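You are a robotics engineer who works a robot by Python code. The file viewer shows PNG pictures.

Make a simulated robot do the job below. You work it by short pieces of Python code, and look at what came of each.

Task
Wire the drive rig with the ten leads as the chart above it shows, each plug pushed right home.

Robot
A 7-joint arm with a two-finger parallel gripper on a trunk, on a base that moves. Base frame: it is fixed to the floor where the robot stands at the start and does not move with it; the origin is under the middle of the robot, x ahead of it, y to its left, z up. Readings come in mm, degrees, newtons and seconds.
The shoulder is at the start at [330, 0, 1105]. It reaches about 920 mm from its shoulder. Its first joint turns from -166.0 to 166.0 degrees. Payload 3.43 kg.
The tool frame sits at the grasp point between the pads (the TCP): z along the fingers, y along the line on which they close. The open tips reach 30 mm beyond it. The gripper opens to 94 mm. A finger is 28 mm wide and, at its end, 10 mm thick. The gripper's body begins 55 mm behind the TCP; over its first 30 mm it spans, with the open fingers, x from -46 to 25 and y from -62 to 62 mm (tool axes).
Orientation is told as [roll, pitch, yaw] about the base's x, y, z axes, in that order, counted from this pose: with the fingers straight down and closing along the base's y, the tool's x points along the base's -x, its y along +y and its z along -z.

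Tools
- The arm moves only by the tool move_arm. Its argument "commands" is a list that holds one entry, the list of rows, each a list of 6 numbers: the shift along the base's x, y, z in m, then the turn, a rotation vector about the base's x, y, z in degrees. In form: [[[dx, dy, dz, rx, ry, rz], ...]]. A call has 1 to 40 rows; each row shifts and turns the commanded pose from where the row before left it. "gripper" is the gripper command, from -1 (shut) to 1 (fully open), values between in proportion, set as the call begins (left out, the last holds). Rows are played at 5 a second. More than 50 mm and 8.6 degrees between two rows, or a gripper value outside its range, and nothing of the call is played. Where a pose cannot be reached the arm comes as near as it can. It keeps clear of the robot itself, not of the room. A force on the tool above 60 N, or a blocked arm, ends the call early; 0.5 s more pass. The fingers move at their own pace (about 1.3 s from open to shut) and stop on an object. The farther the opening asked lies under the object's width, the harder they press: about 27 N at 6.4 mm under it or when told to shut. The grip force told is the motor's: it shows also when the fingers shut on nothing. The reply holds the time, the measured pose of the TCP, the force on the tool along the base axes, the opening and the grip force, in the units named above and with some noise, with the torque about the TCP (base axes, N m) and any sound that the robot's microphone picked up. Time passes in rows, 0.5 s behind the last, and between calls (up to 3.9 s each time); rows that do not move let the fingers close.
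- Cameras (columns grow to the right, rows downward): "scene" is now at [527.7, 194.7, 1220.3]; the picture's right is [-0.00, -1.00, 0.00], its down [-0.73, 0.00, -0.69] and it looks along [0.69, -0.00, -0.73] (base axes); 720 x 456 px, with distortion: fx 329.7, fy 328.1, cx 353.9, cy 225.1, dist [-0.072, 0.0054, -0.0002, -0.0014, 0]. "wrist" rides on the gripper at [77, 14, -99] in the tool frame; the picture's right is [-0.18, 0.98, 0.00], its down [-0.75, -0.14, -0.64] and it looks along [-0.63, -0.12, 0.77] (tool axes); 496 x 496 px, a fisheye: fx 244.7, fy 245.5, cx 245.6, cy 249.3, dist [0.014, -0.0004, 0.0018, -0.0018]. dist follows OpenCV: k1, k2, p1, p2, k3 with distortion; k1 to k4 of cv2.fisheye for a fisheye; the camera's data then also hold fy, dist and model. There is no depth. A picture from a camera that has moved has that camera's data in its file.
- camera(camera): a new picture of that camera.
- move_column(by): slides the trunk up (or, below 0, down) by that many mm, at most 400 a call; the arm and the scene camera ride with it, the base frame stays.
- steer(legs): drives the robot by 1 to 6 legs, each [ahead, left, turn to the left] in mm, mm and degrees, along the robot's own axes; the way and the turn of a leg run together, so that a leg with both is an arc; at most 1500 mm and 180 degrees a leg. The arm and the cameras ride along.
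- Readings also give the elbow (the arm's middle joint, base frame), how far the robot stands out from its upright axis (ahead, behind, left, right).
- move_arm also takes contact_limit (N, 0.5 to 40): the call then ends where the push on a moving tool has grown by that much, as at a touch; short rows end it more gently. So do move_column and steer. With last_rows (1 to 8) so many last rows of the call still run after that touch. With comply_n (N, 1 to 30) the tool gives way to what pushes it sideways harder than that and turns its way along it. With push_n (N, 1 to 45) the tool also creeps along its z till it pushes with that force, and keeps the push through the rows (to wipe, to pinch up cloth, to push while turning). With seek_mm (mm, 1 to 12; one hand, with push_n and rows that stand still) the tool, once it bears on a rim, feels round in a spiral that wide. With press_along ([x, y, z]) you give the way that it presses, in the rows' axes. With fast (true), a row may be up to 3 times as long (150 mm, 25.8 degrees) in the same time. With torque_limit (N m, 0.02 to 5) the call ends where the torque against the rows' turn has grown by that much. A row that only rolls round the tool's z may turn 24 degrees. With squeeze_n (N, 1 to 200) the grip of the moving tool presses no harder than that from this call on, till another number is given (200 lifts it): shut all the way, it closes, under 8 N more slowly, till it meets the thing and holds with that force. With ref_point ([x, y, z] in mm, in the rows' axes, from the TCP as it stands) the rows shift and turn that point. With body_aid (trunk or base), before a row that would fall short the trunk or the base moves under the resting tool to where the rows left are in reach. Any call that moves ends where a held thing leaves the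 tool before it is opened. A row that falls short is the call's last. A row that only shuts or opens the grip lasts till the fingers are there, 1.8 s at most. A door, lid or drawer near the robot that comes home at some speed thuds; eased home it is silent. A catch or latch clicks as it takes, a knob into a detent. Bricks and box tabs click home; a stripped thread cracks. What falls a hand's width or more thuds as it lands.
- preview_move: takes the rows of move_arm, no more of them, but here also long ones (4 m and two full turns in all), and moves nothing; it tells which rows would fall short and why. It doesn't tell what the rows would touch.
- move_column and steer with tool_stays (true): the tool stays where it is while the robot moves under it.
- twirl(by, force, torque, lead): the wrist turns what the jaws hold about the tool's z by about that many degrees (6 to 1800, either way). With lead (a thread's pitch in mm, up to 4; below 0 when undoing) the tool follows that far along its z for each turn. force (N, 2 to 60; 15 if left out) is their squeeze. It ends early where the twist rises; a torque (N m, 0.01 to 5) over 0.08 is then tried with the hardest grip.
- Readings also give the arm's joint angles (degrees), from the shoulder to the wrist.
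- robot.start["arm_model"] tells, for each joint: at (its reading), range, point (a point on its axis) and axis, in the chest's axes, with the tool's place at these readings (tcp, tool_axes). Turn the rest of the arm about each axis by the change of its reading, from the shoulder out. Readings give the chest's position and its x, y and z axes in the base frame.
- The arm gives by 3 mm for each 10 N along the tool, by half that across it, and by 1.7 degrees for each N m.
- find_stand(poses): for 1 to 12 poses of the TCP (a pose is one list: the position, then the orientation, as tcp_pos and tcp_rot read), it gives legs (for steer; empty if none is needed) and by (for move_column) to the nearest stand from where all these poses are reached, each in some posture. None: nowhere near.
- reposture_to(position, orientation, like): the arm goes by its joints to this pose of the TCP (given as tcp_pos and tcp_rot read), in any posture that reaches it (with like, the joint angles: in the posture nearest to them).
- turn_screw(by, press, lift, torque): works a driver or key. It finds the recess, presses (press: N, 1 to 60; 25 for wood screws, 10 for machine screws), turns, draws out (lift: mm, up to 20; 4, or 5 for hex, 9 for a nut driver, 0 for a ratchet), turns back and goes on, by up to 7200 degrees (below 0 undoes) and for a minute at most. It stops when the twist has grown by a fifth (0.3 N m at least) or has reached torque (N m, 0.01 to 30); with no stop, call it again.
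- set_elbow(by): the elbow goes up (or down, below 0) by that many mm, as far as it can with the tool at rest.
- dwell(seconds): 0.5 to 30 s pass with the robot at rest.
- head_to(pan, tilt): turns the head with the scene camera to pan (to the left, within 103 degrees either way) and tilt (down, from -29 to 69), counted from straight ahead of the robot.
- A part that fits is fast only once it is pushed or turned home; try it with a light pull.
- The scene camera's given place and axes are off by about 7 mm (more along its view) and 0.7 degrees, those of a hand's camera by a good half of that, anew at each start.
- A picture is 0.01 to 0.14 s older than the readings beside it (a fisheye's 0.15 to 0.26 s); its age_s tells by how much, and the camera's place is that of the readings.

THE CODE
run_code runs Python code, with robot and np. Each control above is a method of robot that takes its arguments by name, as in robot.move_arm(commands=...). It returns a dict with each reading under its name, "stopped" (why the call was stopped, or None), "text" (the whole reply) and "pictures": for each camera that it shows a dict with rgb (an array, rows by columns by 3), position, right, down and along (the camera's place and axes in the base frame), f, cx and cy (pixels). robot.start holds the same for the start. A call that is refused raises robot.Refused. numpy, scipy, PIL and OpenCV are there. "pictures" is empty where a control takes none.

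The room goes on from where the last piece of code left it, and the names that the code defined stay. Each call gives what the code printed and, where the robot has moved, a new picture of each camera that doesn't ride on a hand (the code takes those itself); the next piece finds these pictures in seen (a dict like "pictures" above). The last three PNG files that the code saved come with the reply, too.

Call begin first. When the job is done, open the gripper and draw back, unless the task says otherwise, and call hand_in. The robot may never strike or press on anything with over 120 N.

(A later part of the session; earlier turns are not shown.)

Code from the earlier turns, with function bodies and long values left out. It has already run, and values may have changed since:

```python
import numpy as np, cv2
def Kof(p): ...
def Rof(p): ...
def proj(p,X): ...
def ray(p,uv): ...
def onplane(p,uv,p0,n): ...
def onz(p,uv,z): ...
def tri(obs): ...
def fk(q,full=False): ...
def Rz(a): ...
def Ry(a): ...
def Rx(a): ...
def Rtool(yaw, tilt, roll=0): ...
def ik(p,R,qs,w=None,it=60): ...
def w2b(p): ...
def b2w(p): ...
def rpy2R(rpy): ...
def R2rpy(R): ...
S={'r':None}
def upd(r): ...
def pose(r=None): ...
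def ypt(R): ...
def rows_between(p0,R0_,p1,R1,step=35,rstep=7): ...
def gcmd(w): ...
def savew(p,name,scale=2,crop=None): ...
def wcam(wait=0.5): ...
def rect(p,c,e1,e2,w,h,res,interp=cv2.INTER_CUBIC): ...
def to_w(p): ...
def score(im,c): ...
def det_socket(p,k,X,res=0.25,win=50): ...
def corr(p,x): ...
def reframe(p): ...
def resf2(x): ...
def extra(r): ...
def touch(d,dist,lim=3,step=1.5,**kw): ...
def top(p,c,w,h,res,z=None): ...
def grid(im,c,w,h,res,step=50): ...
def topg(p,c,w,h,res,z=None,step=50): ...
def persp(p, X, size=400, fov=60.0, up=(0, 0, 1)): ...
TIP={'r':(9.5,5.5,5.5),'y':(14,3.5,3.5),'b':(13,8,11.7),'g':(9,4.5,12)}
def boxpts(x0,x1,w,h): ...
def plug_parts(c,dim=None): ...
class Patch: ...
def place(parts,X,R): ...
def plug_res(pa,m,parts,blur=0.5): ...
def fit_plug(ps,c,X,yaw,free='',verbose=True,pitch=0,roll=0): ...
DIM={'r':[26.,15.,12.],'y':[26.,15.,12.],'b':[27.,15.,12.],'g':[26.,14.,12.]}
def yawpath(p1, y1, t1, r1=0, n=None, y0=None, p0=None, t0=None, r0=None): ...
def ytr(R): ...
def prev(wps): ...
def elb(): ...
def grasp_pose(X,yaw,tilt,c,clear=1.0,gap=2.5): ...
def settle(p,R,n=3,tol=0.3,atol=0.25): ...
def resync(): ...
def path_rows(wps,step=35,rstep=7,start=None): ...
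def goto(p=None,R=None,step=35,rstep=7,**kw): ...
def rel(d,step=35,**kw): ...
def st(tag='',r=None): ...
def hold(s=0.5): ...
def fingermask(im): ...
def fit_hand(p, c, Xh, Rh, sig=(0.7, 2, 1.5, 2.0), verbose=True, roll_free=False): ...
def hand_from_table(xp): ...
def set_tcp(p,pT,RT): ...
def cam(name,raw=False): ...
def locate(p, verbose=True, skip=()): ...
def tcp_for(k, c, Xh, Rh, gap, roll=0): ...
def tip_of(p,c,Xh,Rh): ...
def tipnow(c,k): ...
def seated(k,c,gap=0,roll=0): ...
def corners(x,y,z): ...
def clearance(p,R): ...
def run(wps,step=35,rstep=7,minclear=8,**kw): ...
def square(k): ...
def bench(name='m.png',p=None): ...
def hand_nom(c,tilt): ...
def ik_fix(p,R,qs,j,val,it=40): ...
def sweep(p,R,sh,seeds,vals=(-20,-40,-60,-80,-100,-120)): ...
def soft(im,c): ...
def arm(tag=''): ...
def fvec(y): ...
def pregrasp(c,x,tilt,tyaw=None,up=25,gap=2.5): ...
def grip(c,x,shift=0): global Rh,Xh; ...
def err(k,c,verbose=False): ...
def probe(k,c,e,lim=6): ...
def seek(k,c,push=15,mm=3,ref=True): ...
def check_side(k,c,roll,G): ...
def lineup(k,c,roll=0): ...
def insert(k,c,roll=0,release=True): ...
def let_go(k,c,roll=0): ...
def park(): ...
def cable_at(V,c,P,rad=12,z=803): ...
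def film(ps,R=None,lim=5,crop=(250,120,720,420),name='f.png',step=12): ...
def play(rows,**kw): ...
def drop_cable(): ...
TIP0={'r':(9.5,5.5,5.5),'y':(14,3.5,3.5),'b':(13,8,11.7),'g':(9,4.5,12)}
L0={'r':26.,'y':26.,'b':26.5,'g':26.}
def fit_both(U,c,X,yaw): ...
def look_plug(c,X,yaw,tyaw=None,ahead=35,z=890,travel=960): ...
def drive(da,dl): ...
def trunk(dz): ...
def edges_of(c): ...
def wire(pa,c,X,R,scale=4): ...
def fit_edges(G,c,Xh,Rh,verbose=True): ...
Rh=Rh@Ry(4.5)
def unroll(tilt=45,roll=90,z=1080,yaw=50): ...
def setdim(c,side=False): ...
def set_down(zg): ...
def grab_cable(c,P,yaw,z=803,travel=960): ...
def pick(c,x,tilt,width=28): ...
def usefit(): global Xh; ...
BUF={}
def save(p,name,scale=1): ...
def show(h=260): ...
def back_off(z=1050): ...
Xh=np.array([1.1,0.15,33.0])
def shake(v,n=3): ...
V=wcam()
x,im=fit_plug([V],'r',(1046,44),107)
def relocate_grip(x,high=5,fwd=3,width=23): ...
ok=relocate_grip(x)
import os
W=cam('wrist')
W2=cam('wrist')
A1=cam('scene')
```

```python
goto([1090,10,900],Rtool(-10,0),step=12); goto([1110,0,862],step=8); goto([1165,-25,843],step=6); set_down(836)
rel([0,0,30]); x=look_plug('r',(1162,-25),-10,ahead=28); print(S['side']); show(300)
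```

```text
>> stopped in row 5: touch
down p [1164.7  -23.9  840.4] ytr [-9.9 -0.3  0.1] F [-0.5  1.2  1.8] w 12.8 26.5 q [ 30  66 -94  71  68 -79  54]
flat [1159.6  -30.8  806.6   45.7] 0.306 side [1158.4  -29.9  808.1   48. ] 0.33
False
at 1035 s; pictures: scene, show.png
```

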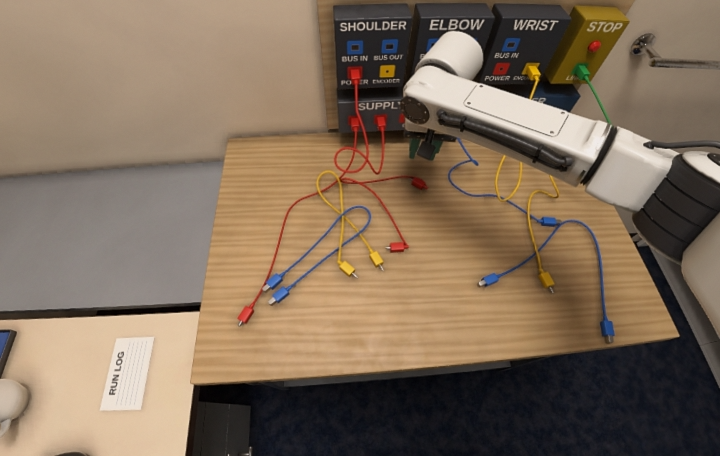

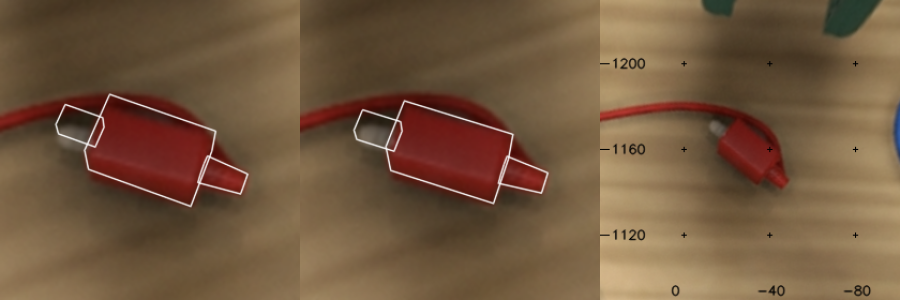

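```python
def setdim(c,side=False):
    h=12.8
    DIM[c]=[L0[c],h,15.] if side else [L0[c],15.,h]; t=TIP0[c]; TIP[c]=(t[0],t[2],t[1]) if side else t; S['side']=side
xr=np.array([1159.5,-30.0,807,54.])
ok=relocate_grip(xr,high=6,fwd=4,width=25)
if ok:
    piv=xr[:2]-23*fvec(54)[:2]; rel([0,0,5])
    for y,pv in ((90,piv+[-5,-3]),(130,piv+[-15,-8]),(165,piv+[-35,-10])):
        goto(np.r_[pv+27*fvec(y)[:2],843],Rtool(y,0),step=6,rstep=5)
    hold(); BUF['rel.png']=cam('wrist')['rgb'][::-1,::-1][200:,60:440]
    set_down(837); rel([0,0,30]); Pn=S['cmd'][0][:2]-4*fvec(165)[:2]
    x=look_plug('r',Pn,165,ahead=30)
show(280)
```

```text
down p [1161.8  -27.5  837.3] ytr [53.5  0.1  0. ] F [ 0.2 -0.5 -0.4] w 25.0 0.0 q [  31   69 -100   72   73  -74   -7]
shut p [1162.   -27.5  837.8] ytr [54.   0.1 -0.1] F [-0.1  0.2  0.3] w 12.8 27.4 q [  31   70 -100   72   73  -74   -7]
  >> stopped in row 7: touch
down p [1084.6  -52.2  837.7] ytr [165.  -0.   0.] F [-0.8  0.1  1.5] w 12.8 26.9 q [  43   77 -115   95   74  -67 -105]
flat [1089.3  -52.9  807.   164.4] 0.212 side [1089.8  -53.3  808.1  165.4] 0.166
at 1057 s; pictures: scene, show.png
```

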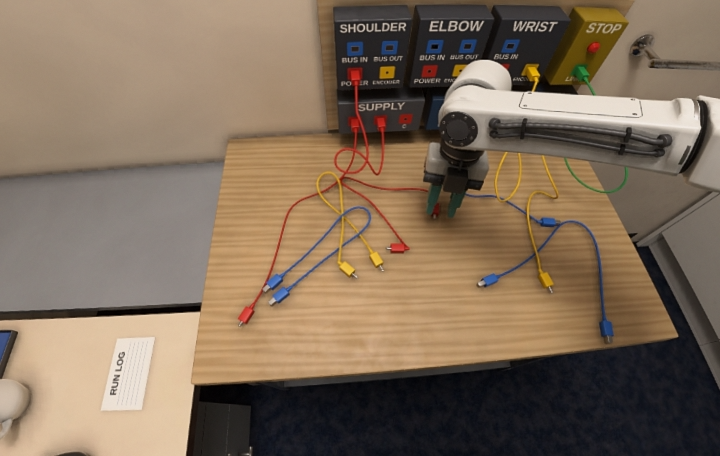

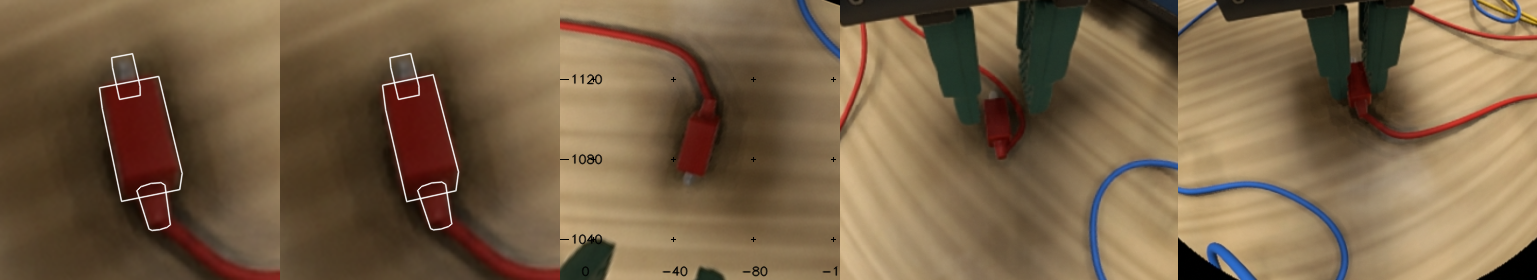

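```python
ok=relocate_grip(x,high=4,fwd=2,width=25)
if ok:
    rel([0,0,4]); goto([1000,-65,840],Rtool(160,0),step=8); set_down(835); rel([0,0,30])
    x=look_plug('r',(1002,-66),160,ahead=30)
    print(clearance(*grasp_pose(x,x[3],35,'r')))
    ok=pick('r',x,35,width=26); print(ok)
show()
```

```text
down p [1088.2  -51.6  835.1] ytr [165.4   0.3   0. ] F [-1.1 -0.  -0.4] w 24.9 0.0 q [  42   77 -115   94   74  -67 -106]
shut p [1088.6  -51.7  835.4] ytr [165.4   0.2   0. ] F [ 0.3 -0.1  0.5] w 13.0 27.7 q [  42   77 -115   94   74  -67 -106]
  >> stopped in row 7: touch
down p [1000.2  -65.3  835.4] ytr [160.2  -0.1  -0.1] F [-0.6 -0.3  1.2] w 13.0 27.1 q [  54   77 -120  113   64  -68  -91]
flat [1001.   -64.6  807.   159.9] 0.205 side [1001.5  -65.   808.1  160.7] 0.159
(np.float64(75.47874946446973), np.float64(49.56296962513716))
pre p [1017.8  -71.8  857.5] ytr [160.6  35.1  -0.2] F [-0.6  0.1  0.1] w 25.9 0.1 q [  42   74 -107   80  108  -89 -123]
 elbow [ 850. -250. 1171.] fore end [1099.  -63. 1058.] wrist [1130. -110. 1026.] chest [ 557.  -48. 1281.]
clear [75. 50.]
r [1002.9  -65.1  808.1  159.8    0.     0.    26.    12.8   15. ] rms 0.191
side shift -0.4
  >> stopped in row 10: touch
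touch p [1019.2  -70.3  832.6] ytr [160.7  35.1  -0.1] F [-0.6  0.   1.3] w 26.0 0.3 q [  40   72 -107   76  106  -88 -124]
shut p [1018.8  -70.7  833.7] ytr [160.6  35.1  -0.2] F [-0.2 -0.1 -0.1] w 12.9 27.2 q [  40   72 -107   76  106  -88 -124]
from table [-0.36  0.2  31.55]
hand fit d(along,side,up,pitch) [ 0.8 -0.8 -1.3 -1. ] rms 0.265 Xh [-0.3 -0.6 33. ]
hand fit d(along,side,up,pitch) [ 0.9 -0.8 -1.  -1.6] rms 0.262 Xh [-0.5 -0.6 32.9]
Xh [-0.35  0.15 32.27]
True
at 1084 s; pictures: scene, show.png
```

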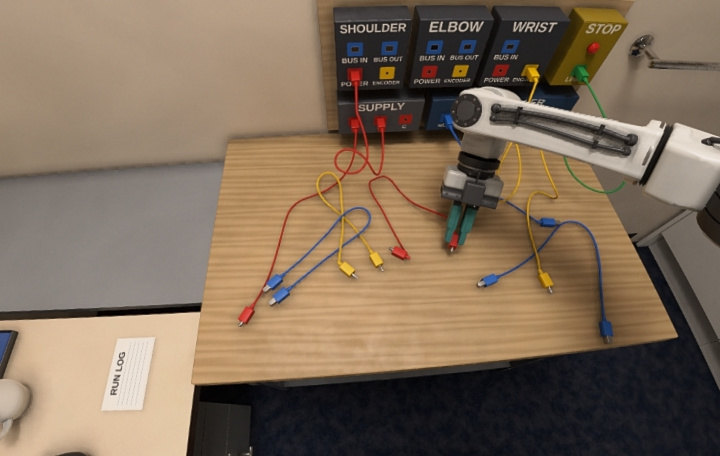

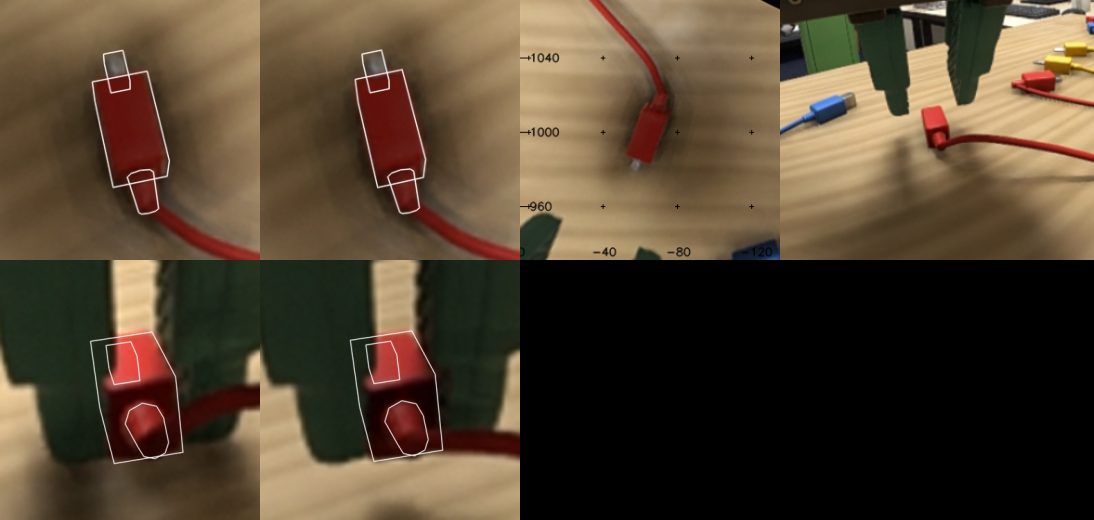

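```python
goto([1030,-40,1020],Rtool(160,30),step=20); run(yawpath([1090,-15,1060],0,30),step=25); goto([1170,-12,960],Rtool(0,35),step=15); hold(1)
G=wcam(); savew(G,'w.png',1.3); st()
```

```text
p [1171.2  -10.4  957.4] ytr [ 0.1 34.9  0.2] F [0.4 0.3 0.5] w 12.9 26.8 q [  44   85 -115  106   39  -59   86]
at 1096 s; pictures: scene, w.png
```

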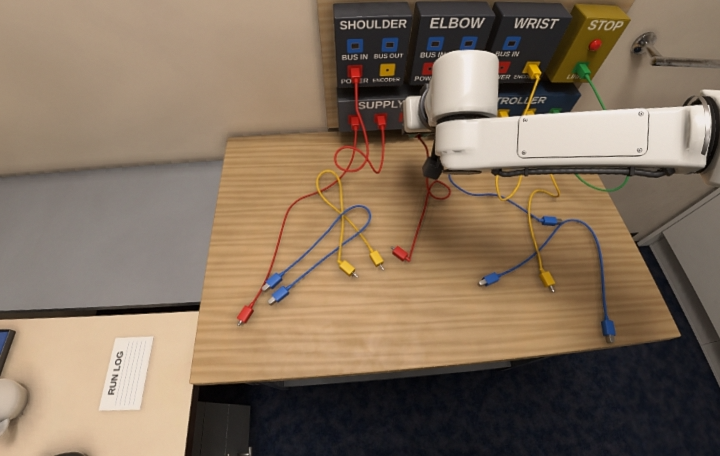

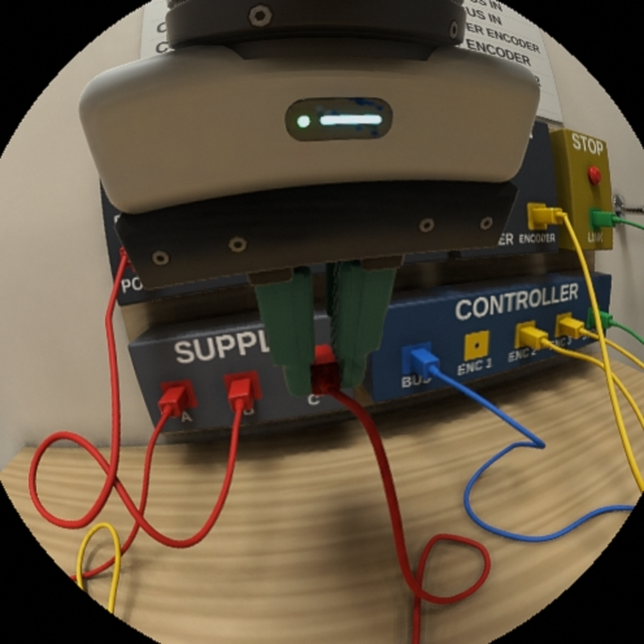

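```python
insert('C','r'); show(); back_off(1100); park(); M=bench()
```

```text
at 22 p [1211.6   -9.2  912.9] ytr [-0.1 34.9  0. ] F [ 0.  -0.2  0.8] w 12.9 27.2 q [  38   80 -117   92   39  -52   82]
 elbow [ 867. -238. 1196.] fore end [1042.   -1. 1046.] wrist [1094.  -10. 1083.] chest [ 557.  -48. 1277.]
locate ['ENC1'] d [-0.35 -0.36 -0.09  0.    0.01 -0.03] rms px 0.01
  tip err [-22.9  -0.7   0.3] axis yaw,pitch [-0.1 -0.1] F [-0.   0.3 -0.5]
  tip err [-11.6   1.1  -0.3] axis yaw,pitch [ 0.  -0.2] F [ 0.  -0.3 -0. ]
  tip err [-7.4 -0.7  0.3] axis yaw,pitch [ 0.  -0.2] F [ 0.1  0.3 -0.7]
  tip err [-6.8  0.5  0.3] axis yaw,pitch [ 0.  -0.2] F [ 0.2 -0.  -0.3]
  tip err [-6.6 -0.6 -0.5] axis yaw,pitch [-0.  -0.3] F [ 0.   0.2 -0. ]
  >> stopped in row 11: touch
  tip err [-1.2  0.8  0.6] axis yaw,pitch [ 0.1 -0.1] F [-0.9  0.2  2. ]
  >> the tool went since the first touch: [7.0, 1.8, 0.8] | heard: snap | stopped in row 5: it sank and bears again, or is held from two sides; the commanded pose is now the measured one
  tip err [8.6 0.4 0.6] axis yaw,pitch [-0.1 -1.2] F [-1.6 -0.7  2.1]
RESULT C snap True depth 8.6 width 12.9
at 1118 s; pictures: scene, show.png, m.png
```

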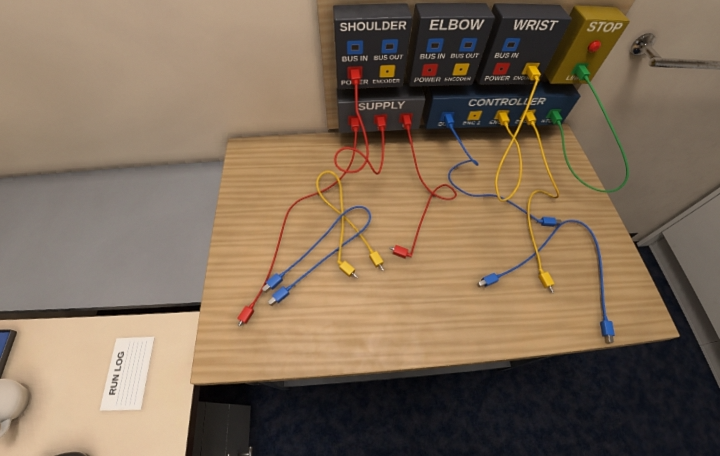

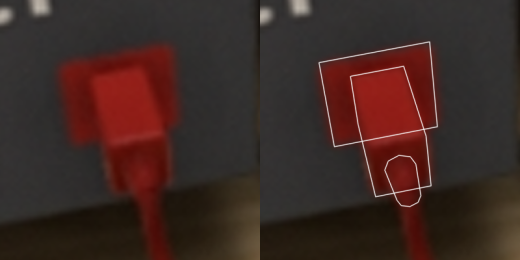

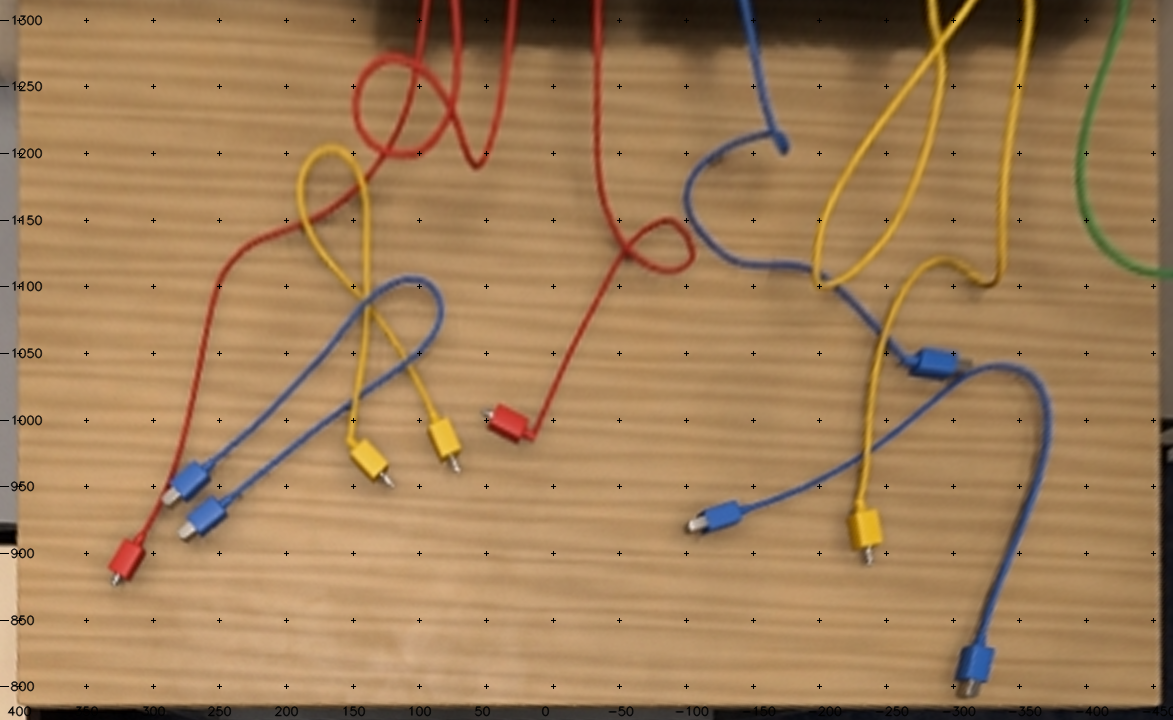

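```python
run(yawpath([1050,0,1060],45,0)); drive(-40,20)
ok=grab_cable('b',(1098,92),45,z=812,travel=1010)
if ok: film([(1100,75,900),(1105,55,960),(1105,45,1020),(1100,50,1080)],crop=(200,60,520,340),step=12)
BUF.clear()
```

```text
drive None [ 514.  -27. 1278.]
cable [1095.33   94.45] 50 area 105
  >> stopped in row 9: touch
shut p [1095.3   93.9  831. ] ytr [50.3  0.   0.1] F [-0.4  0.2 -0.2] w 3.0 27.0 q [  21   79 -115   77   84  -63   11]
 p [1100.3   74.   897.2] ytr [50.4  0.1  0.1] F [-0.4 -0.1 -0. ] w 3.0 27.2 q [  25   86 -112   84   88  -68   11]
 p [1102.7   54.5  959.3] ytr [50.3  0.   0.1] F [ 0. -0.  0.] w 3.0 27.0 q [  29   91 -108   88   91  -72   10]
 p [1103.9   45.6 1020.4] ytr [50.3  0.   0.1] F [-0.3  0.3 -0.4] w 3.0 27.1 q [  31   96 -104   91   96  -76    9]
 p [1101.    49.3 1080.6] ytr [50.3 -0.   0. ] F [-0.3 -0.1 -0. ] w 3.0 27.1 q [  32  101 -100   92  101  -80    9]
at 1147 s; pictures: scene, f.png
```

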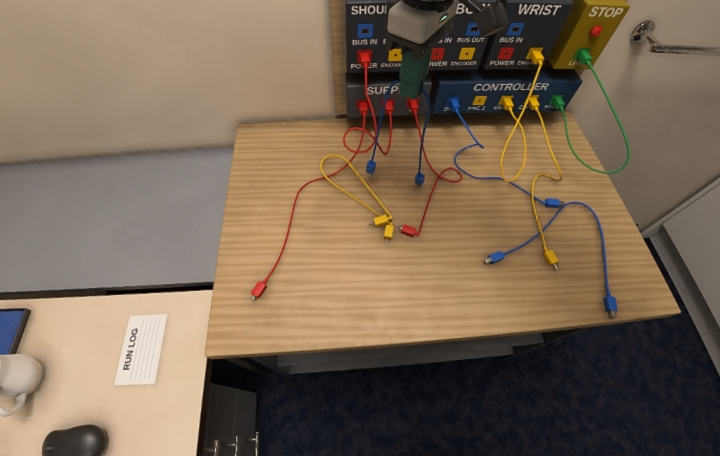

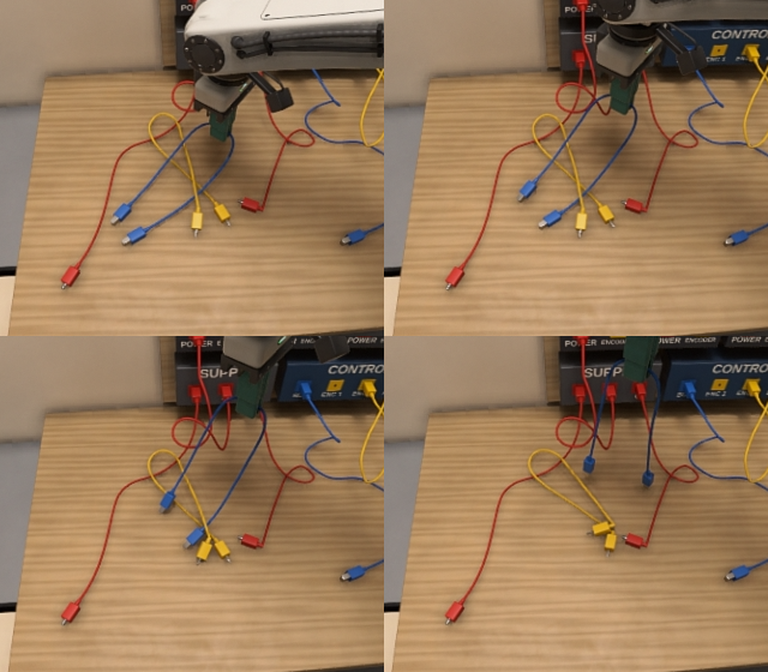

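```python
goto([1070,80,1125],step=12); goto([890,265,1115],Rtool(0,0),step=10); hold(2)
for p in [(888,255,1080),(886,200,1040),(884,100,945),(882,-15,838)]: goto(p,step=6)
hold(); st(); drop_cable(); rel([0,0,80],step=12); BUF.clear()
goto([1000,60,930],Rtool(0,5)); goto([1040,75,900],Rtool(0,0)); V=wcam(); save(topg(V,(1005,70),170,130,0.25,z=808,step=25),'a.png')
```

```text
p [882.9 -15.4 836. ] ytr [-0.   0.1  0. ] F [0.2 0.2 0.4] w 3.0 27.0 q [  50   87 -133  127   58  -59   89]
at 1183 s; pictures: scene, a.png
```

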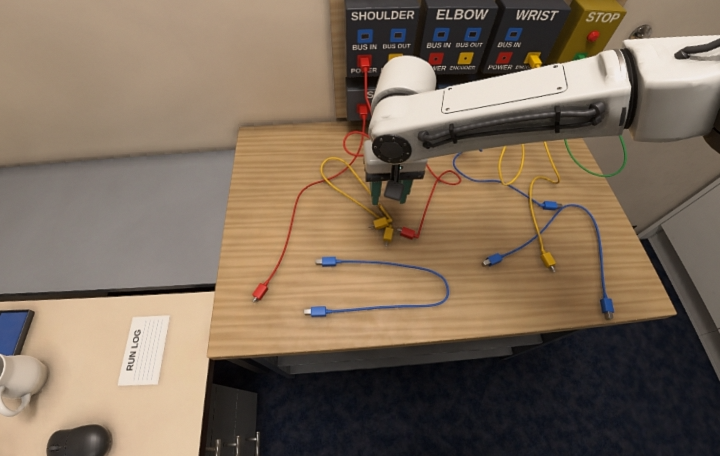

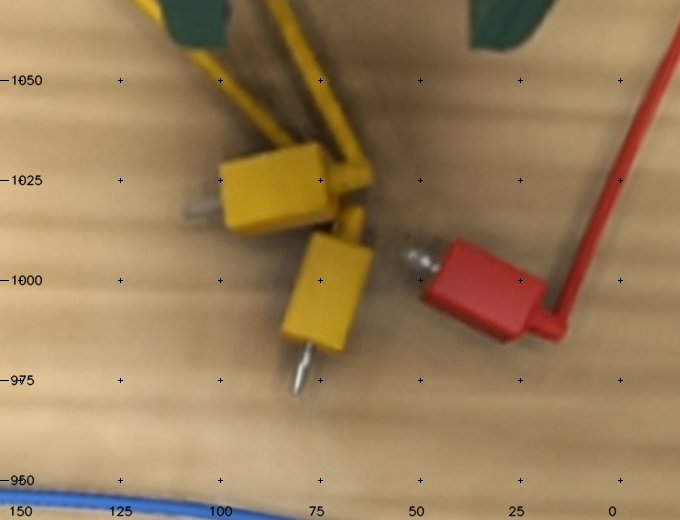

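```python
xl=np.array([1023.3,86.5,808,102.])
ok=relocate_grip(xl,high=5,fwd=15,width=23)
if ok:
    rel([0,0,35],step=8); goto([1010,20,885],Rtool(140,0),step=10); goto([990,-45,862],Rtool(175,0),step=10); goto([965,-62,843],step=6)
    hold(); BUF['rel.png']=cam('wrist')['rgb'][::-1,::-1][200:,60:440]
    set_down(834); rel([0,0,30]); x=look_plug('y',(980,-63),175,ahead=30)
show(280)
```

```text
down p [1019.8  100.7  836.3] ytr [102.2   0.1   0.1] F [-0.2  0.4  0.2] w 23.0 0.0 q [  25   86 -124   98   80  -58  -24]
shut p [1020.4  100.9  835.5] ytr [102.2   0.1   0.1] F [-0.  -0.  -0.2] w 15.2 26.9 q [  25   86 -124   98   80  -58  -24]
  >> stopped in row 6: touch
down p [964.9 -62.9 835.5] ytr [174.8   0.1  -0.2] F [-0.2  0.6  1.5] w 15.2 27.1 q [  49   89 -130  112   72  -54 -103]
flat [981.7 -63.7 807.  176.4] 0.236 side [982.6 -64.  808.1 177.6] 0.299
at 1207 s; pictures: scene, show.png
```

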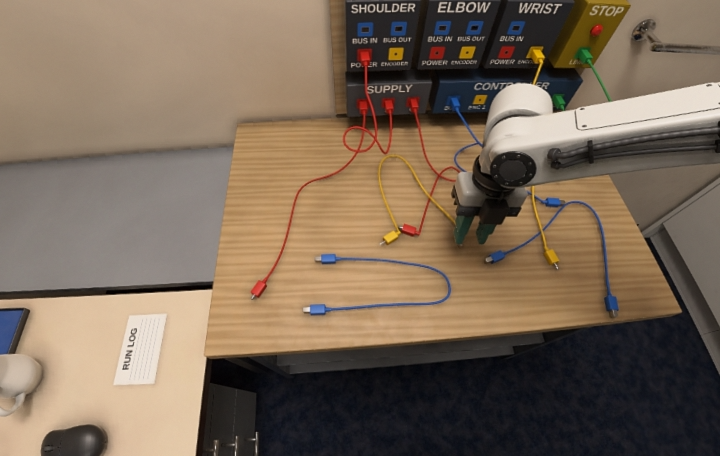

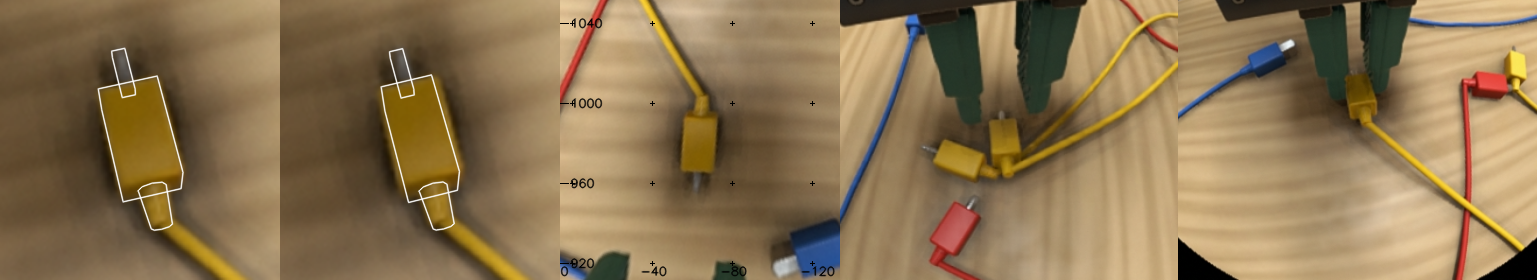

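```python
ok=pick('y',x,35,width=27); print(ok)
if ok:
    goto([1010,-70,1010],Rtool(170,30),step=20); run(yawpath([1080,-120,1040],0,30),step=25); drive(40,-50)
    goto([1170,-150,975],Rtool(0,35,-8),step=15); G=wcam(); savew(G,'w.png',1.2); st(); arm()
show()
```

```text
pre p [998.6 -65.6 858.9] ytr [176.5  35.1  -0.1] F [-0.3 -0.1 -0.6] w 27.1 0.0 q [  32   82 -119   70  116  -87 -142]
 elbow [ 847. -182. 1210.] fore end [1086.  -19. 1050.] wrist [1116.  -72. 1027.] chest [ 514.  -27. 1277.]
clear [88. 50.]
y [982.8 -63.9 807.  176.2   0.    0.   26.   15.   12.8] rms 0.259
side shift 0.1
  >> stopped in row 10: touch
touch p [999.5 -63.3 832.5] ytr [176.4  35.1   0. ] F [-1.1 -0.1  1.5] w 27.1 0.1 q [  30   79 -118   66  114  -87 -143]
shut p [999.9 -65.8 832.3] ytr [176.5  35.   -0.1] F [-0.  -0.5  0.2] w 14.9 27.1 q [  30   79 -118   66  114  -87 -144]
from table [-0.37  0.2  31.3 ]
hand fit d(along,side,up,pitch) [ 1.5 -0.6 -1.8 -1.2] rms 0.348 Xh [-0.6 -0.4 33.7]
hand fit d(along,side,up,pitch) [ 1.4 -1.  -1.3 -1.9] rms 0.354 Xh [-0.8 -0.8 33.2]
Xh [-0.5   0.15 32.42]
True
drive None [ 556.  -77. 1287.]
 p [1170.  -152.1  974.2] ytr [-0.1 35.1 -8.1] F [-0.1 -0.4 -0.4] w 14.9 27.3 q [  50   95 -124  106   40  -52   83]
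 elbow [ 823. -335. 1289.] fore end [ 999. -125. 1103.] wrist [1051. -128. 1141.] chest [ 555.  -77. 1278.]
at 1231 s; pictures: scene, w.png, show.png
```

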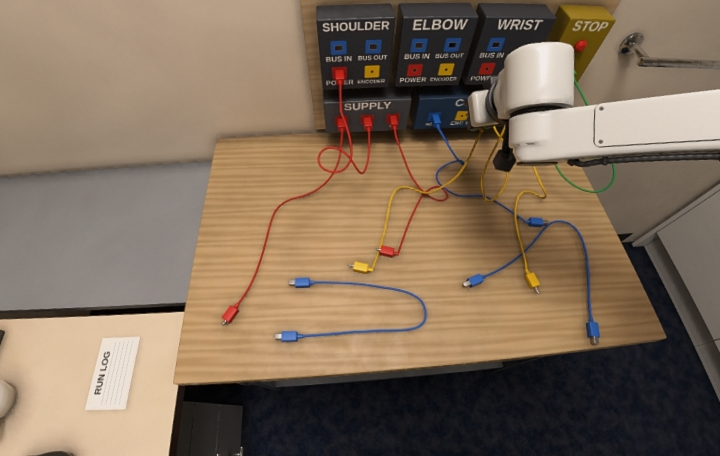

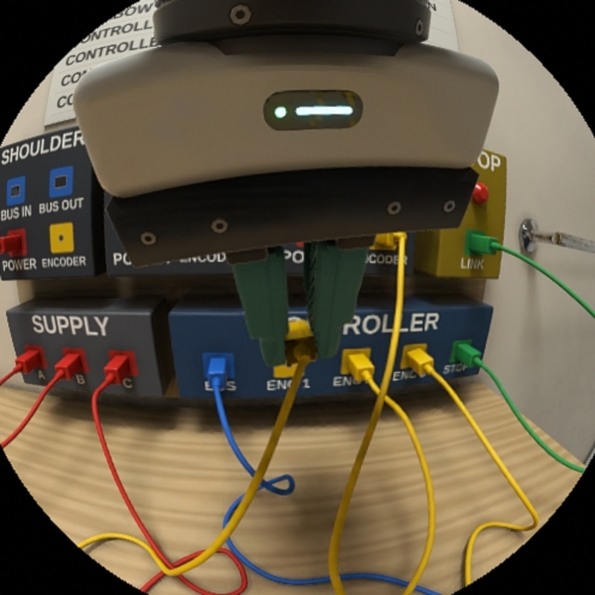

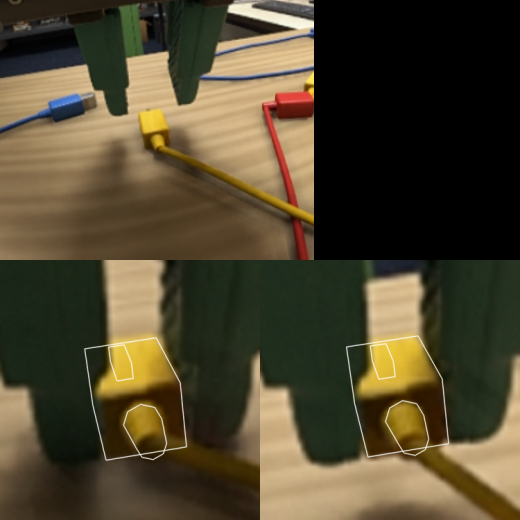

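```python
insert('ENC1','y',-8); show(); back_off(1100); park(); M=bench()
```

```text
at 22 p [1207.8 -158.8  911.5] ytr [-0.1 35.1 -8.1] F [-0.4 -0.   0.8] w 14.9 27.1 q [  45   88 -127   92   39  -45   80]
 elbow [ 844. -310. 1239.] fore end [1038. -130. 1040.] wrist [1090. -136. 1078.] chest [ 555.  -77. 1276.]
locate ['SHenc'] d [-0.29  0.43 -0.31 -0.04 -0.    0.03] rms px 0.01
  tip err [-23.4  -0.   -2.4] axis yaw,pitch [-0.   0.1] F [-0.1 -0.  -0.1]
  tip err [-11.    0.1  -0.4] axis yaw,pitch [0.  0.2] F [ 0.1  0.4 -0.2]
no sockets seen
  tip err [-5.8 -0.3  0.8] axis yaw,pitch [-0.   0.1] F [ 0.  0. -0.]
no sockets seen
  tip err [-5.8  0.7 -1. ] axis yaw,pitch [-0.   0.1] F [ 0.2 -0.4 -0. ]
no sockets seen
  tip err [-5.9 -0.9  1.1] axis yaw,pitch [-0.   0.1] F [-0.   0.  -0.5]
no sockets seen
  tip err [ 3.9 -0.2  0.7] axis yaw,pitch [-0.2 -0. ] F [-2.7 -1.   0.9]
  >> the tool went since the first touch: [6.3, 1.0, 0.2] | heard: snap | stopped in row 5: it sank and bears again, or is held from two sides; the commanded pose is now the measured one
no sockets seen
  tip err [11.6  0.4  2. ] axis yaw,pitch [ 0.1 -0.3] F [-1.7 -0.8  1.4]
RESULT ENC1 snap True depth 11.6 width 14.9
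at 1253 s; pictures: scene, show.png, m.png
```

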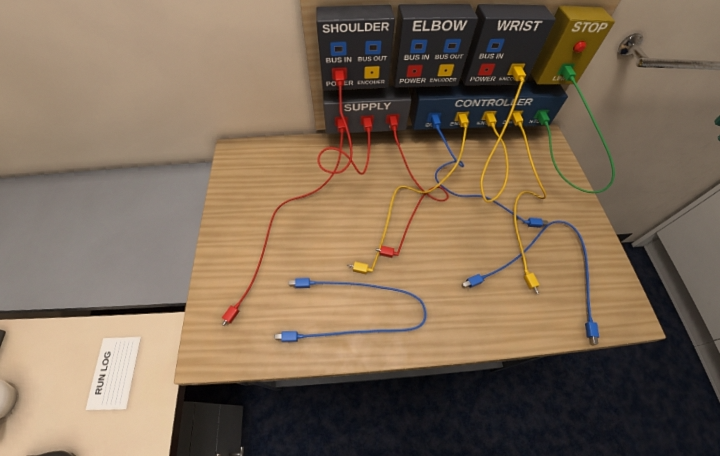

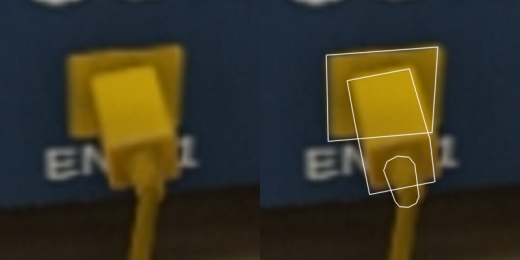

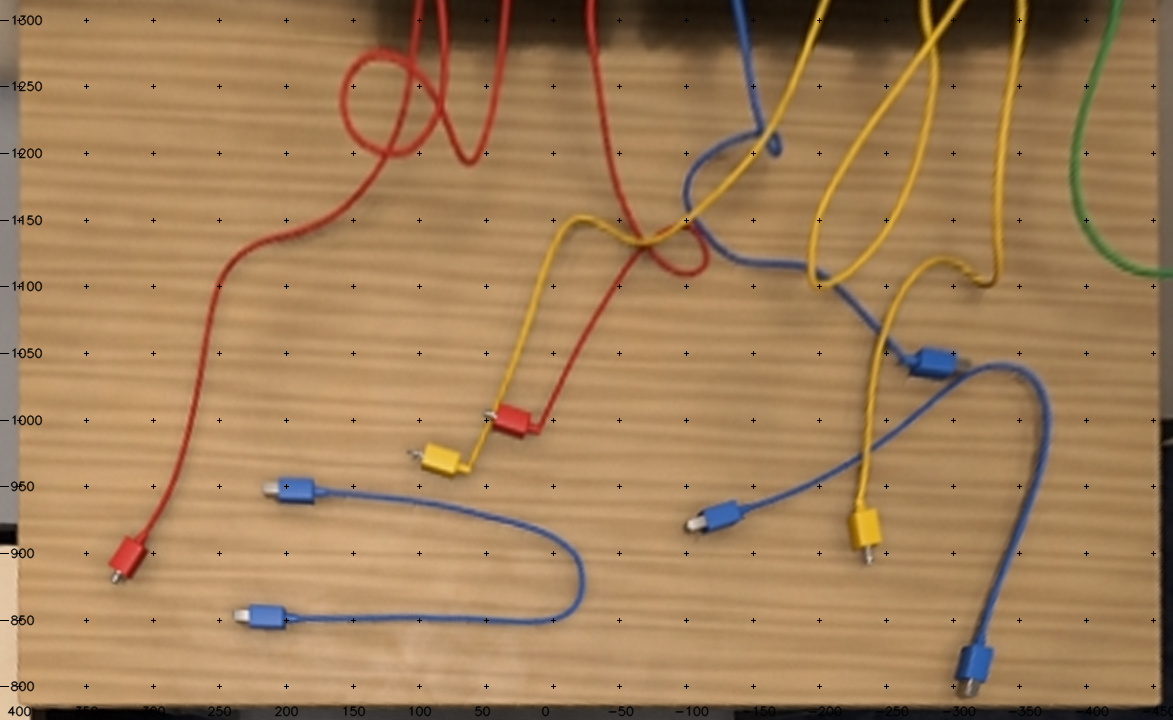

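```python
run(yawpath([1030,-20,1020],70,10))
x=look_plug('y',(971,85),76,ahead=30,travel=950); print(S['side'])
save(topg(S['U'],(990,50),150,110,0.25,step=25),'a.png'); show()
```

```text
flat [969.4  83.5 807.   73.3] 0.184 side [969.   83.  808.1  74.8] 0.228
False
at 1260 s; pictures: scene, a.png, show.png
```

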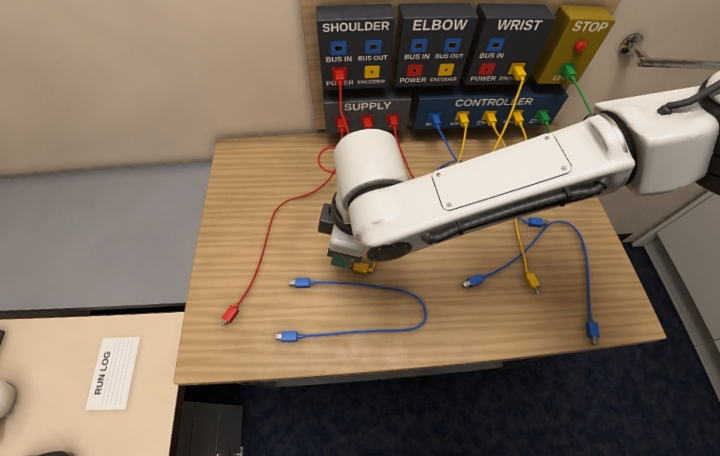

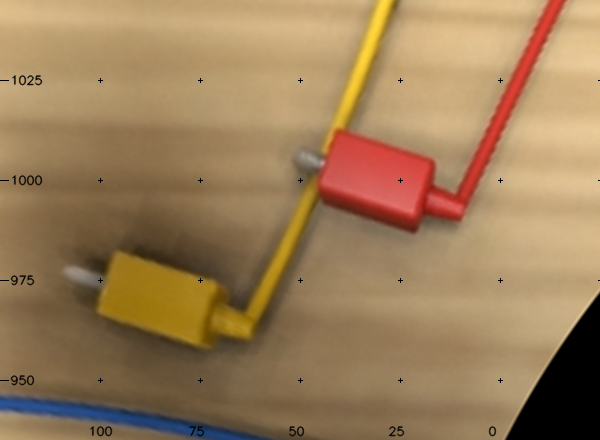

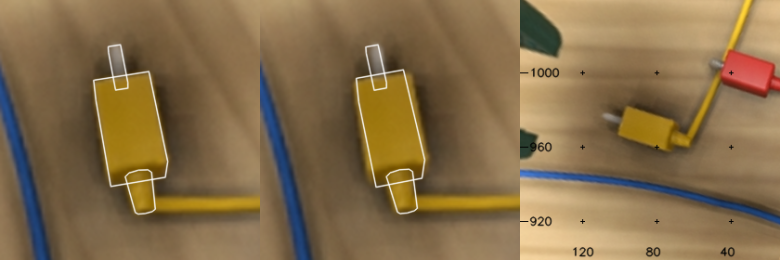

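```python
def grip(c,x,shift=0):
    global Xh,Rh
    pg,Rg=S['pg']; pg=pg+Rg[:,1]*shift
    goto(pg+[0,0,6],Rg,step=6,contact_limit=5)
    if S['r']['stopped']: st('early touch'); return False
    touch([0,0,-1],10,lim=2.5,step=1); hold(); zt=pose()[0][2]-pg[2]
    if zt>2.5: print('touched high',zt); return False
    rel([0,0,1.0]); play([[0]*6]*2,gripper=-1); hold(); st('shut')
    G=cam('wrist'); pT,RT=G['tcp']; Xh=(np.array(x[:3])-pT)@RT; Xh[1]=0.2; Rh=RT.T@Rz(ytr(RT)[0]); print('from table',Xh)
    a,b,i1=fit_hand(G,c,Xh,Rh,sig=(0.7,1,1,0.5))
    for d in S.pop('lift',[(0,0,25)]): rel(d,step=8)
    G=wcam(); a2,b2,i2=fit_hand(G,c,Xh,Rh,sig=(0.7,1,1,0.5))
    S['fits']=(a,a2); S['G']=G; save(np.hstack([i1,i2]),'hand.png'); return True
S['lift']=[(0,2,2),(5,35,1),(0,10,25)]
ok=pick('y',x,35,width=24); print(ok)
if ok:
    goto([1010,100,1020],Rtool(70,30),step=20); run(yawpath([1090,60,1090],0,33),step=25)
    goto([1170,41,1050],Rtool(0,35),step=15); G=wcam(); savew(G,'w.png',1.1); st()
show()
```

```text
pre p [965.3  67.5 859.1] ytr [73.2 34.9  0.1] F [-0.6 -0.2  1.4] w 23.6 0.1 q [  54   72 -126  122   47  -38   12]
 elbow [ 788. -333. 1141.] fore end [ 868.  -36. 1019.] wrist [ 931.  -44. 1027.] chest [ 555.  -76. 1278.]
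clear [250.  50.]
y [968.9  82.1 807.   71.8   0.    0.   26.   15.   12.8] rms 0.234
side shift 0.1
  >> stopped in row 10: touch
shut p [963.8  67.2 834. ] ytr [73.2 35.  -0.4] F [-0.2  0.4  1.4] w 15.1 27.0 q [  54   69 -128  119   44  -36   11]
from table [ 1.12  0.2  32.32]
hand fit d(along,side,up,pitch) [ 1.  -0.5 -1.3 -0.9] rms 0.282 Xh [ 1.  -0.3 33.9]
hand fit d(along,side,up,pitch) [ 0.8 -0.9 -1.  -1.4] rms 0.284 Xh [ 1.  -0.7 33.6]
Xh [ 1.06  0.15 33.08]
True
 p [1169.9   39.8 1048.3] ytr [-0.1 34.9  0. ] F [ 0.1 -0.2 -0.5] w 15.0 27.2 q [  36   84 -100  108   46  -75   82]
at 1281 s; pictures: scene, w.png, show.png
```

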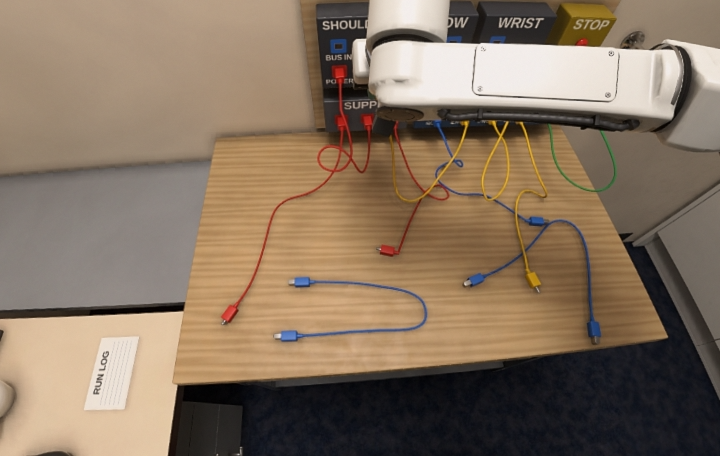

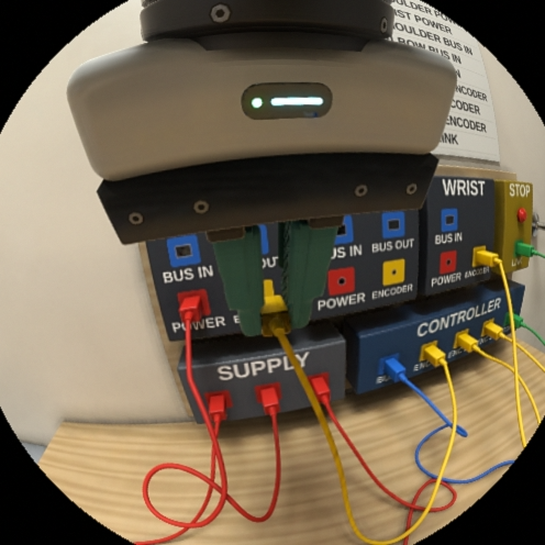

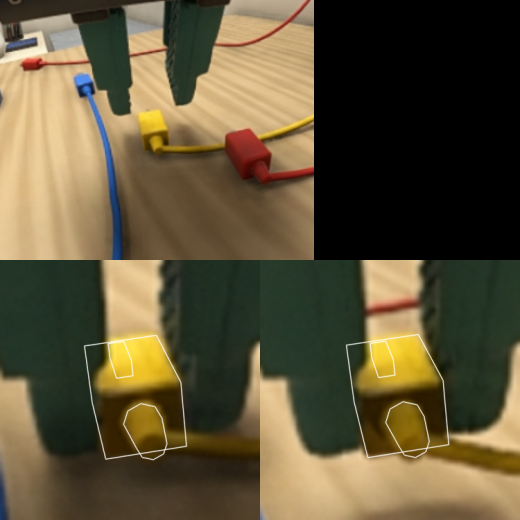

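```python
if insert('SHenc','y'):
    back_off(1100); run(yawpath([1030,20,1040],70,10))
    x=look_plug('r',(999,30),75,ahead=30,travel=950); print(S['side'])
show()
```

```text
at 22 p [1211.2   40.7 1029.7] ytr [-0.1 35.2 -0.5] F [0.3 0.1 1. ] w 15.0 26.8 q [  32   84 -101   98   47  -70   78]
 elbow [ 889. -232. 1221.] fore end [1039.   56. 1159.] wrist [1091.   44. 1196.] chest [ 554.  -76. 1268.]
locate ['WRin', 'ELpow', 'ELenc', 'WRpow'] d [-0.45  0.13 -0.19 -0.   -0.01 -0.03] rms px 0.03
  tip err [-21.8  -0.5  -0.1] axis yaw,pitch [-0.2  0.3] F [-0.1 -0.1 -0.3]
  tip err [-13.3  -0.1  -0.6] axis yaw,pitch [-0.3  0.2] F [-0.1  0.1 -0.4]
  tip err [-8.2  0.3  0.2] axis yaw,pitch [-0.3  0.3] F [-0.1  0.1 -0.4]
  >> stopped in row 18: touch
  tip err [3.2 0.7 1. ] axis yaw,pitch [-0.5  0.1] F [ 1.8 -1.4  1. ]
  >> the tool went since the first touch: [7.5, -0.1, 1.4] | heard: snap | stopped in row 5: it sank and bears again, or is held from two sides; the commanded pose is now the measured one
  tip err [12.   0.7  0.8] axis yaw,pitch [ 0.5 -2.1] F [-1.3 -1.6  1.1]
RESULT SHenc snap True depth 12.0 width 15.0
flat [999.4  31.2 807.   73.1] 0.149 side [999.   30.7 808.1  75.2] 0.24
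False
at 1309 s; pictures: scene, show.png
```

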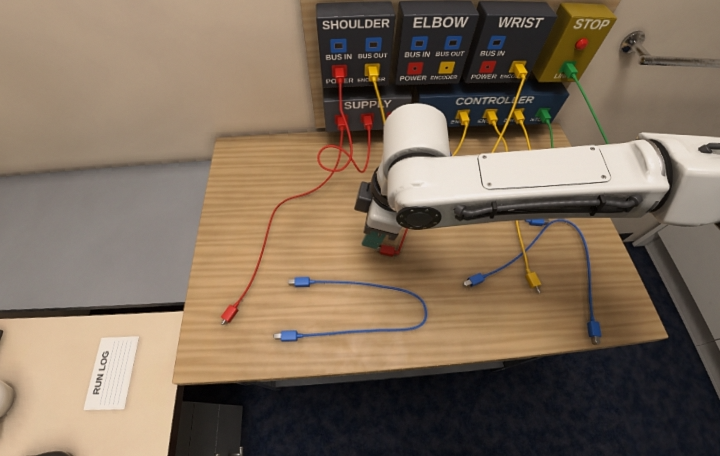

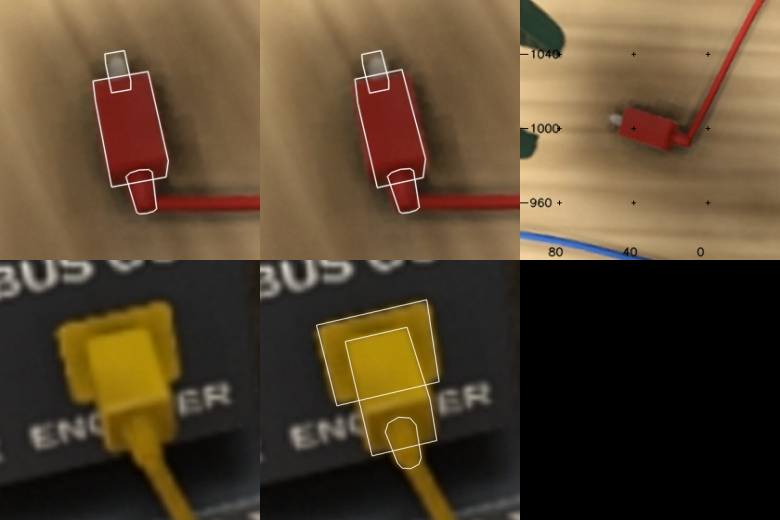

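```python
ok=pick('r',x,35,width=27); print(ok)
if ok:
    goto([1020,0,980],Rtool(70,30),step=20); run(yawpath([1080,-120,1040],0,33),step=20,contact_limit=4); st()
    if not S['r']['stopped']: goto([1170,-176,1045],Rtool(0,35),step=15,contact_limit=4)
    G=wcam(); savew(G,'w.png',1.1); st()
show()
```

```text
pre p [995.   15.1 861.2] ytr [73.  34.9 -0.2] F [-0.9 -0.8  0.3] w 26.8 0.0 q [  62   67 -118  119   61  -45   -9]
 elbow [ 747. -353. 1115.] fore end [ 901.  -72. 1034.] wrist [ 960.  -98. 1028.] chest [ 556.  -77. 1277.]
clear [220.  50.]
r [1000.    29.8  807.    71.9    0.     0.    26.    15.    12.8] rms 0.208
side shift -1.0
  >> stopped in row 8: touch
shut p [994.9  13.8 832.8] ytr [73.1 35.   0.2] F [-0.4  0.1  0.1] w 15.2 26.6 q [  62   65 -119  115   61  -43  -11]
from table [-0.11  0.2  32.06]
hand fit d(along,side,up,pitch) [ 0.4 -0.3 -1.1 -0.7] rms 0.231 Xh [ 0.2 -0.1 33.2]
hand fit d(along,side,up,pitch) [ 1.1 -0.4 -1.1 -1. ] rms 0.256 Xh [-0.4 -0.2 33.6]
Xh [-0.05  0.15 32.68]
True
 p [1082.3 -117.1 1039.4] ytr [ 0.1 33.2  0. ] F [-0.5  0.1  0.7] w 15.2 27.1 q [ 65  73 -97 128  42 -81  66]
 p [1170.3 -175.8 1046.3] ytr [-0.3 35.  -0.1] F [ 0.3  0.6 -0.2] w 15.2 26.8 q [ 61  74 -92 109  47 -71  54]
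at 1334 s; pictures: scene, w.png, show.png
```

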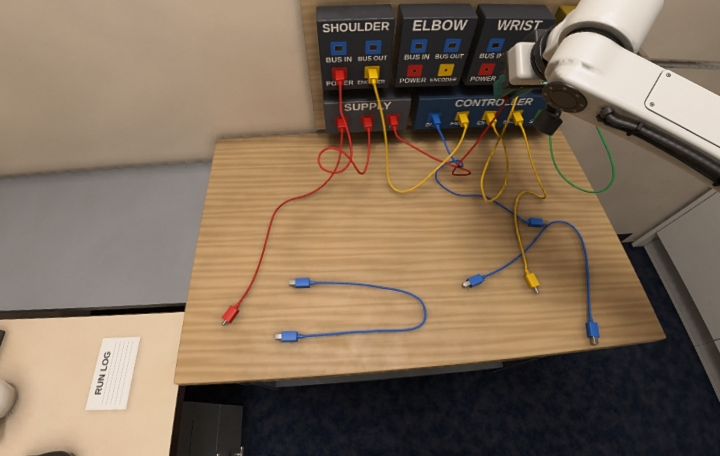

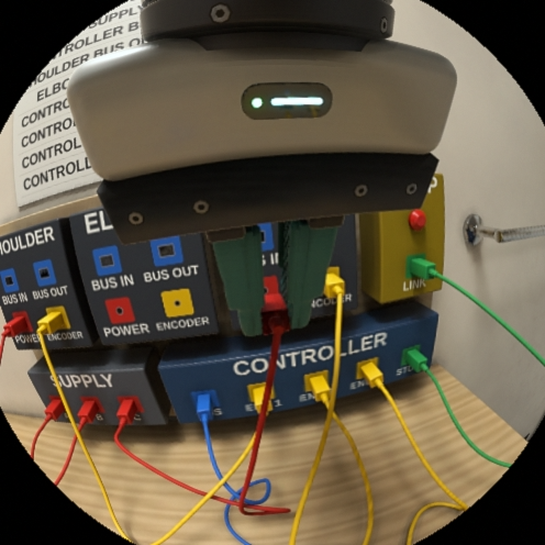

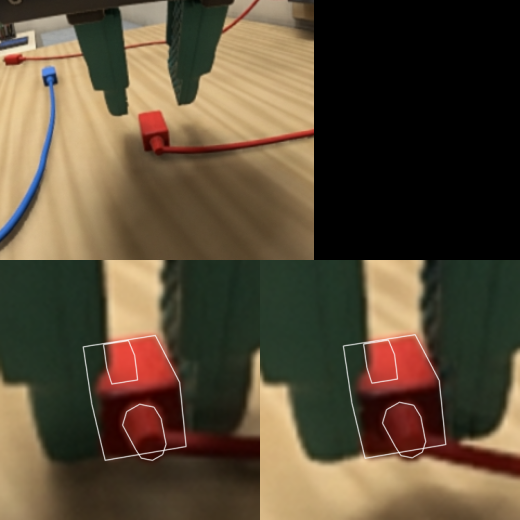

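```python
if insert('WRpow','r'):
    back_off(1100); run(yawpath([1000,-220,1060],100,15)); run(yawpath([930,-240,980],180,10))
    x=look_plug('y',(918,-233),187,ahead=30,travel=950); print(S['side'])
show()
```

```text
at 22 p [1210.7 -180.9 1028.8] ytr [-0.3 34.8  0.4] F [ 1.2  0.1 -0.5] w 15.2 26.8 q [ 56  74 -92  99  48 -66  50]
 elbow [ 793. -346. 1176.] fore end [1053. -140. 1169.] wrist [1093. -182. 1197.] chest [ 556.  -77. 1277.]
locate ['ELin', 'ELpow', 'ELenc'] d [-0.2   0.06 -0.42 -0.02  0.01  0.02] rms px 0.01
  tip err [-23.8  -1.1  -0.6] axis yaw,pitch [-0.1 -0. ] F [ 0.4 -0.2 -0.2]
  tip err [-10.7  -0.2   0.4] axis yaw,pitch [-0.1 -0. ] F [ 0.3 -0.1 -0.2]
  tip err [-6.6  0.5  0.1] axis yaw,pitch [-0.1 -0. ] F [-0.1  0.2 -0.4]
  tip err [1.4 0.6 1. ] axis yaw,pitch [-0.2 -0.1] F [-3.3 -0.6  0.5]
  >> the tool went since the first touch: [6.7, 0.8, 0.1] | heard: snap | stopped in row 5: it sank and bears again, or is held from two sides; the commanded pose is now the measured one
  tip err [8.9 0.6 1. ] axis yaw,pitch [ 0.3 -0.4] F [-2.4 -0.4  0.7]
RESULT WRpow snap True depth 8.9 width 15.2
flat [ 918.6 -233.1  807.   190.5] 0.267 side [ 919.5 -233.3  808.1  191.4] 0.306
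False
at 1359 s; pictures: scene, show.png
```

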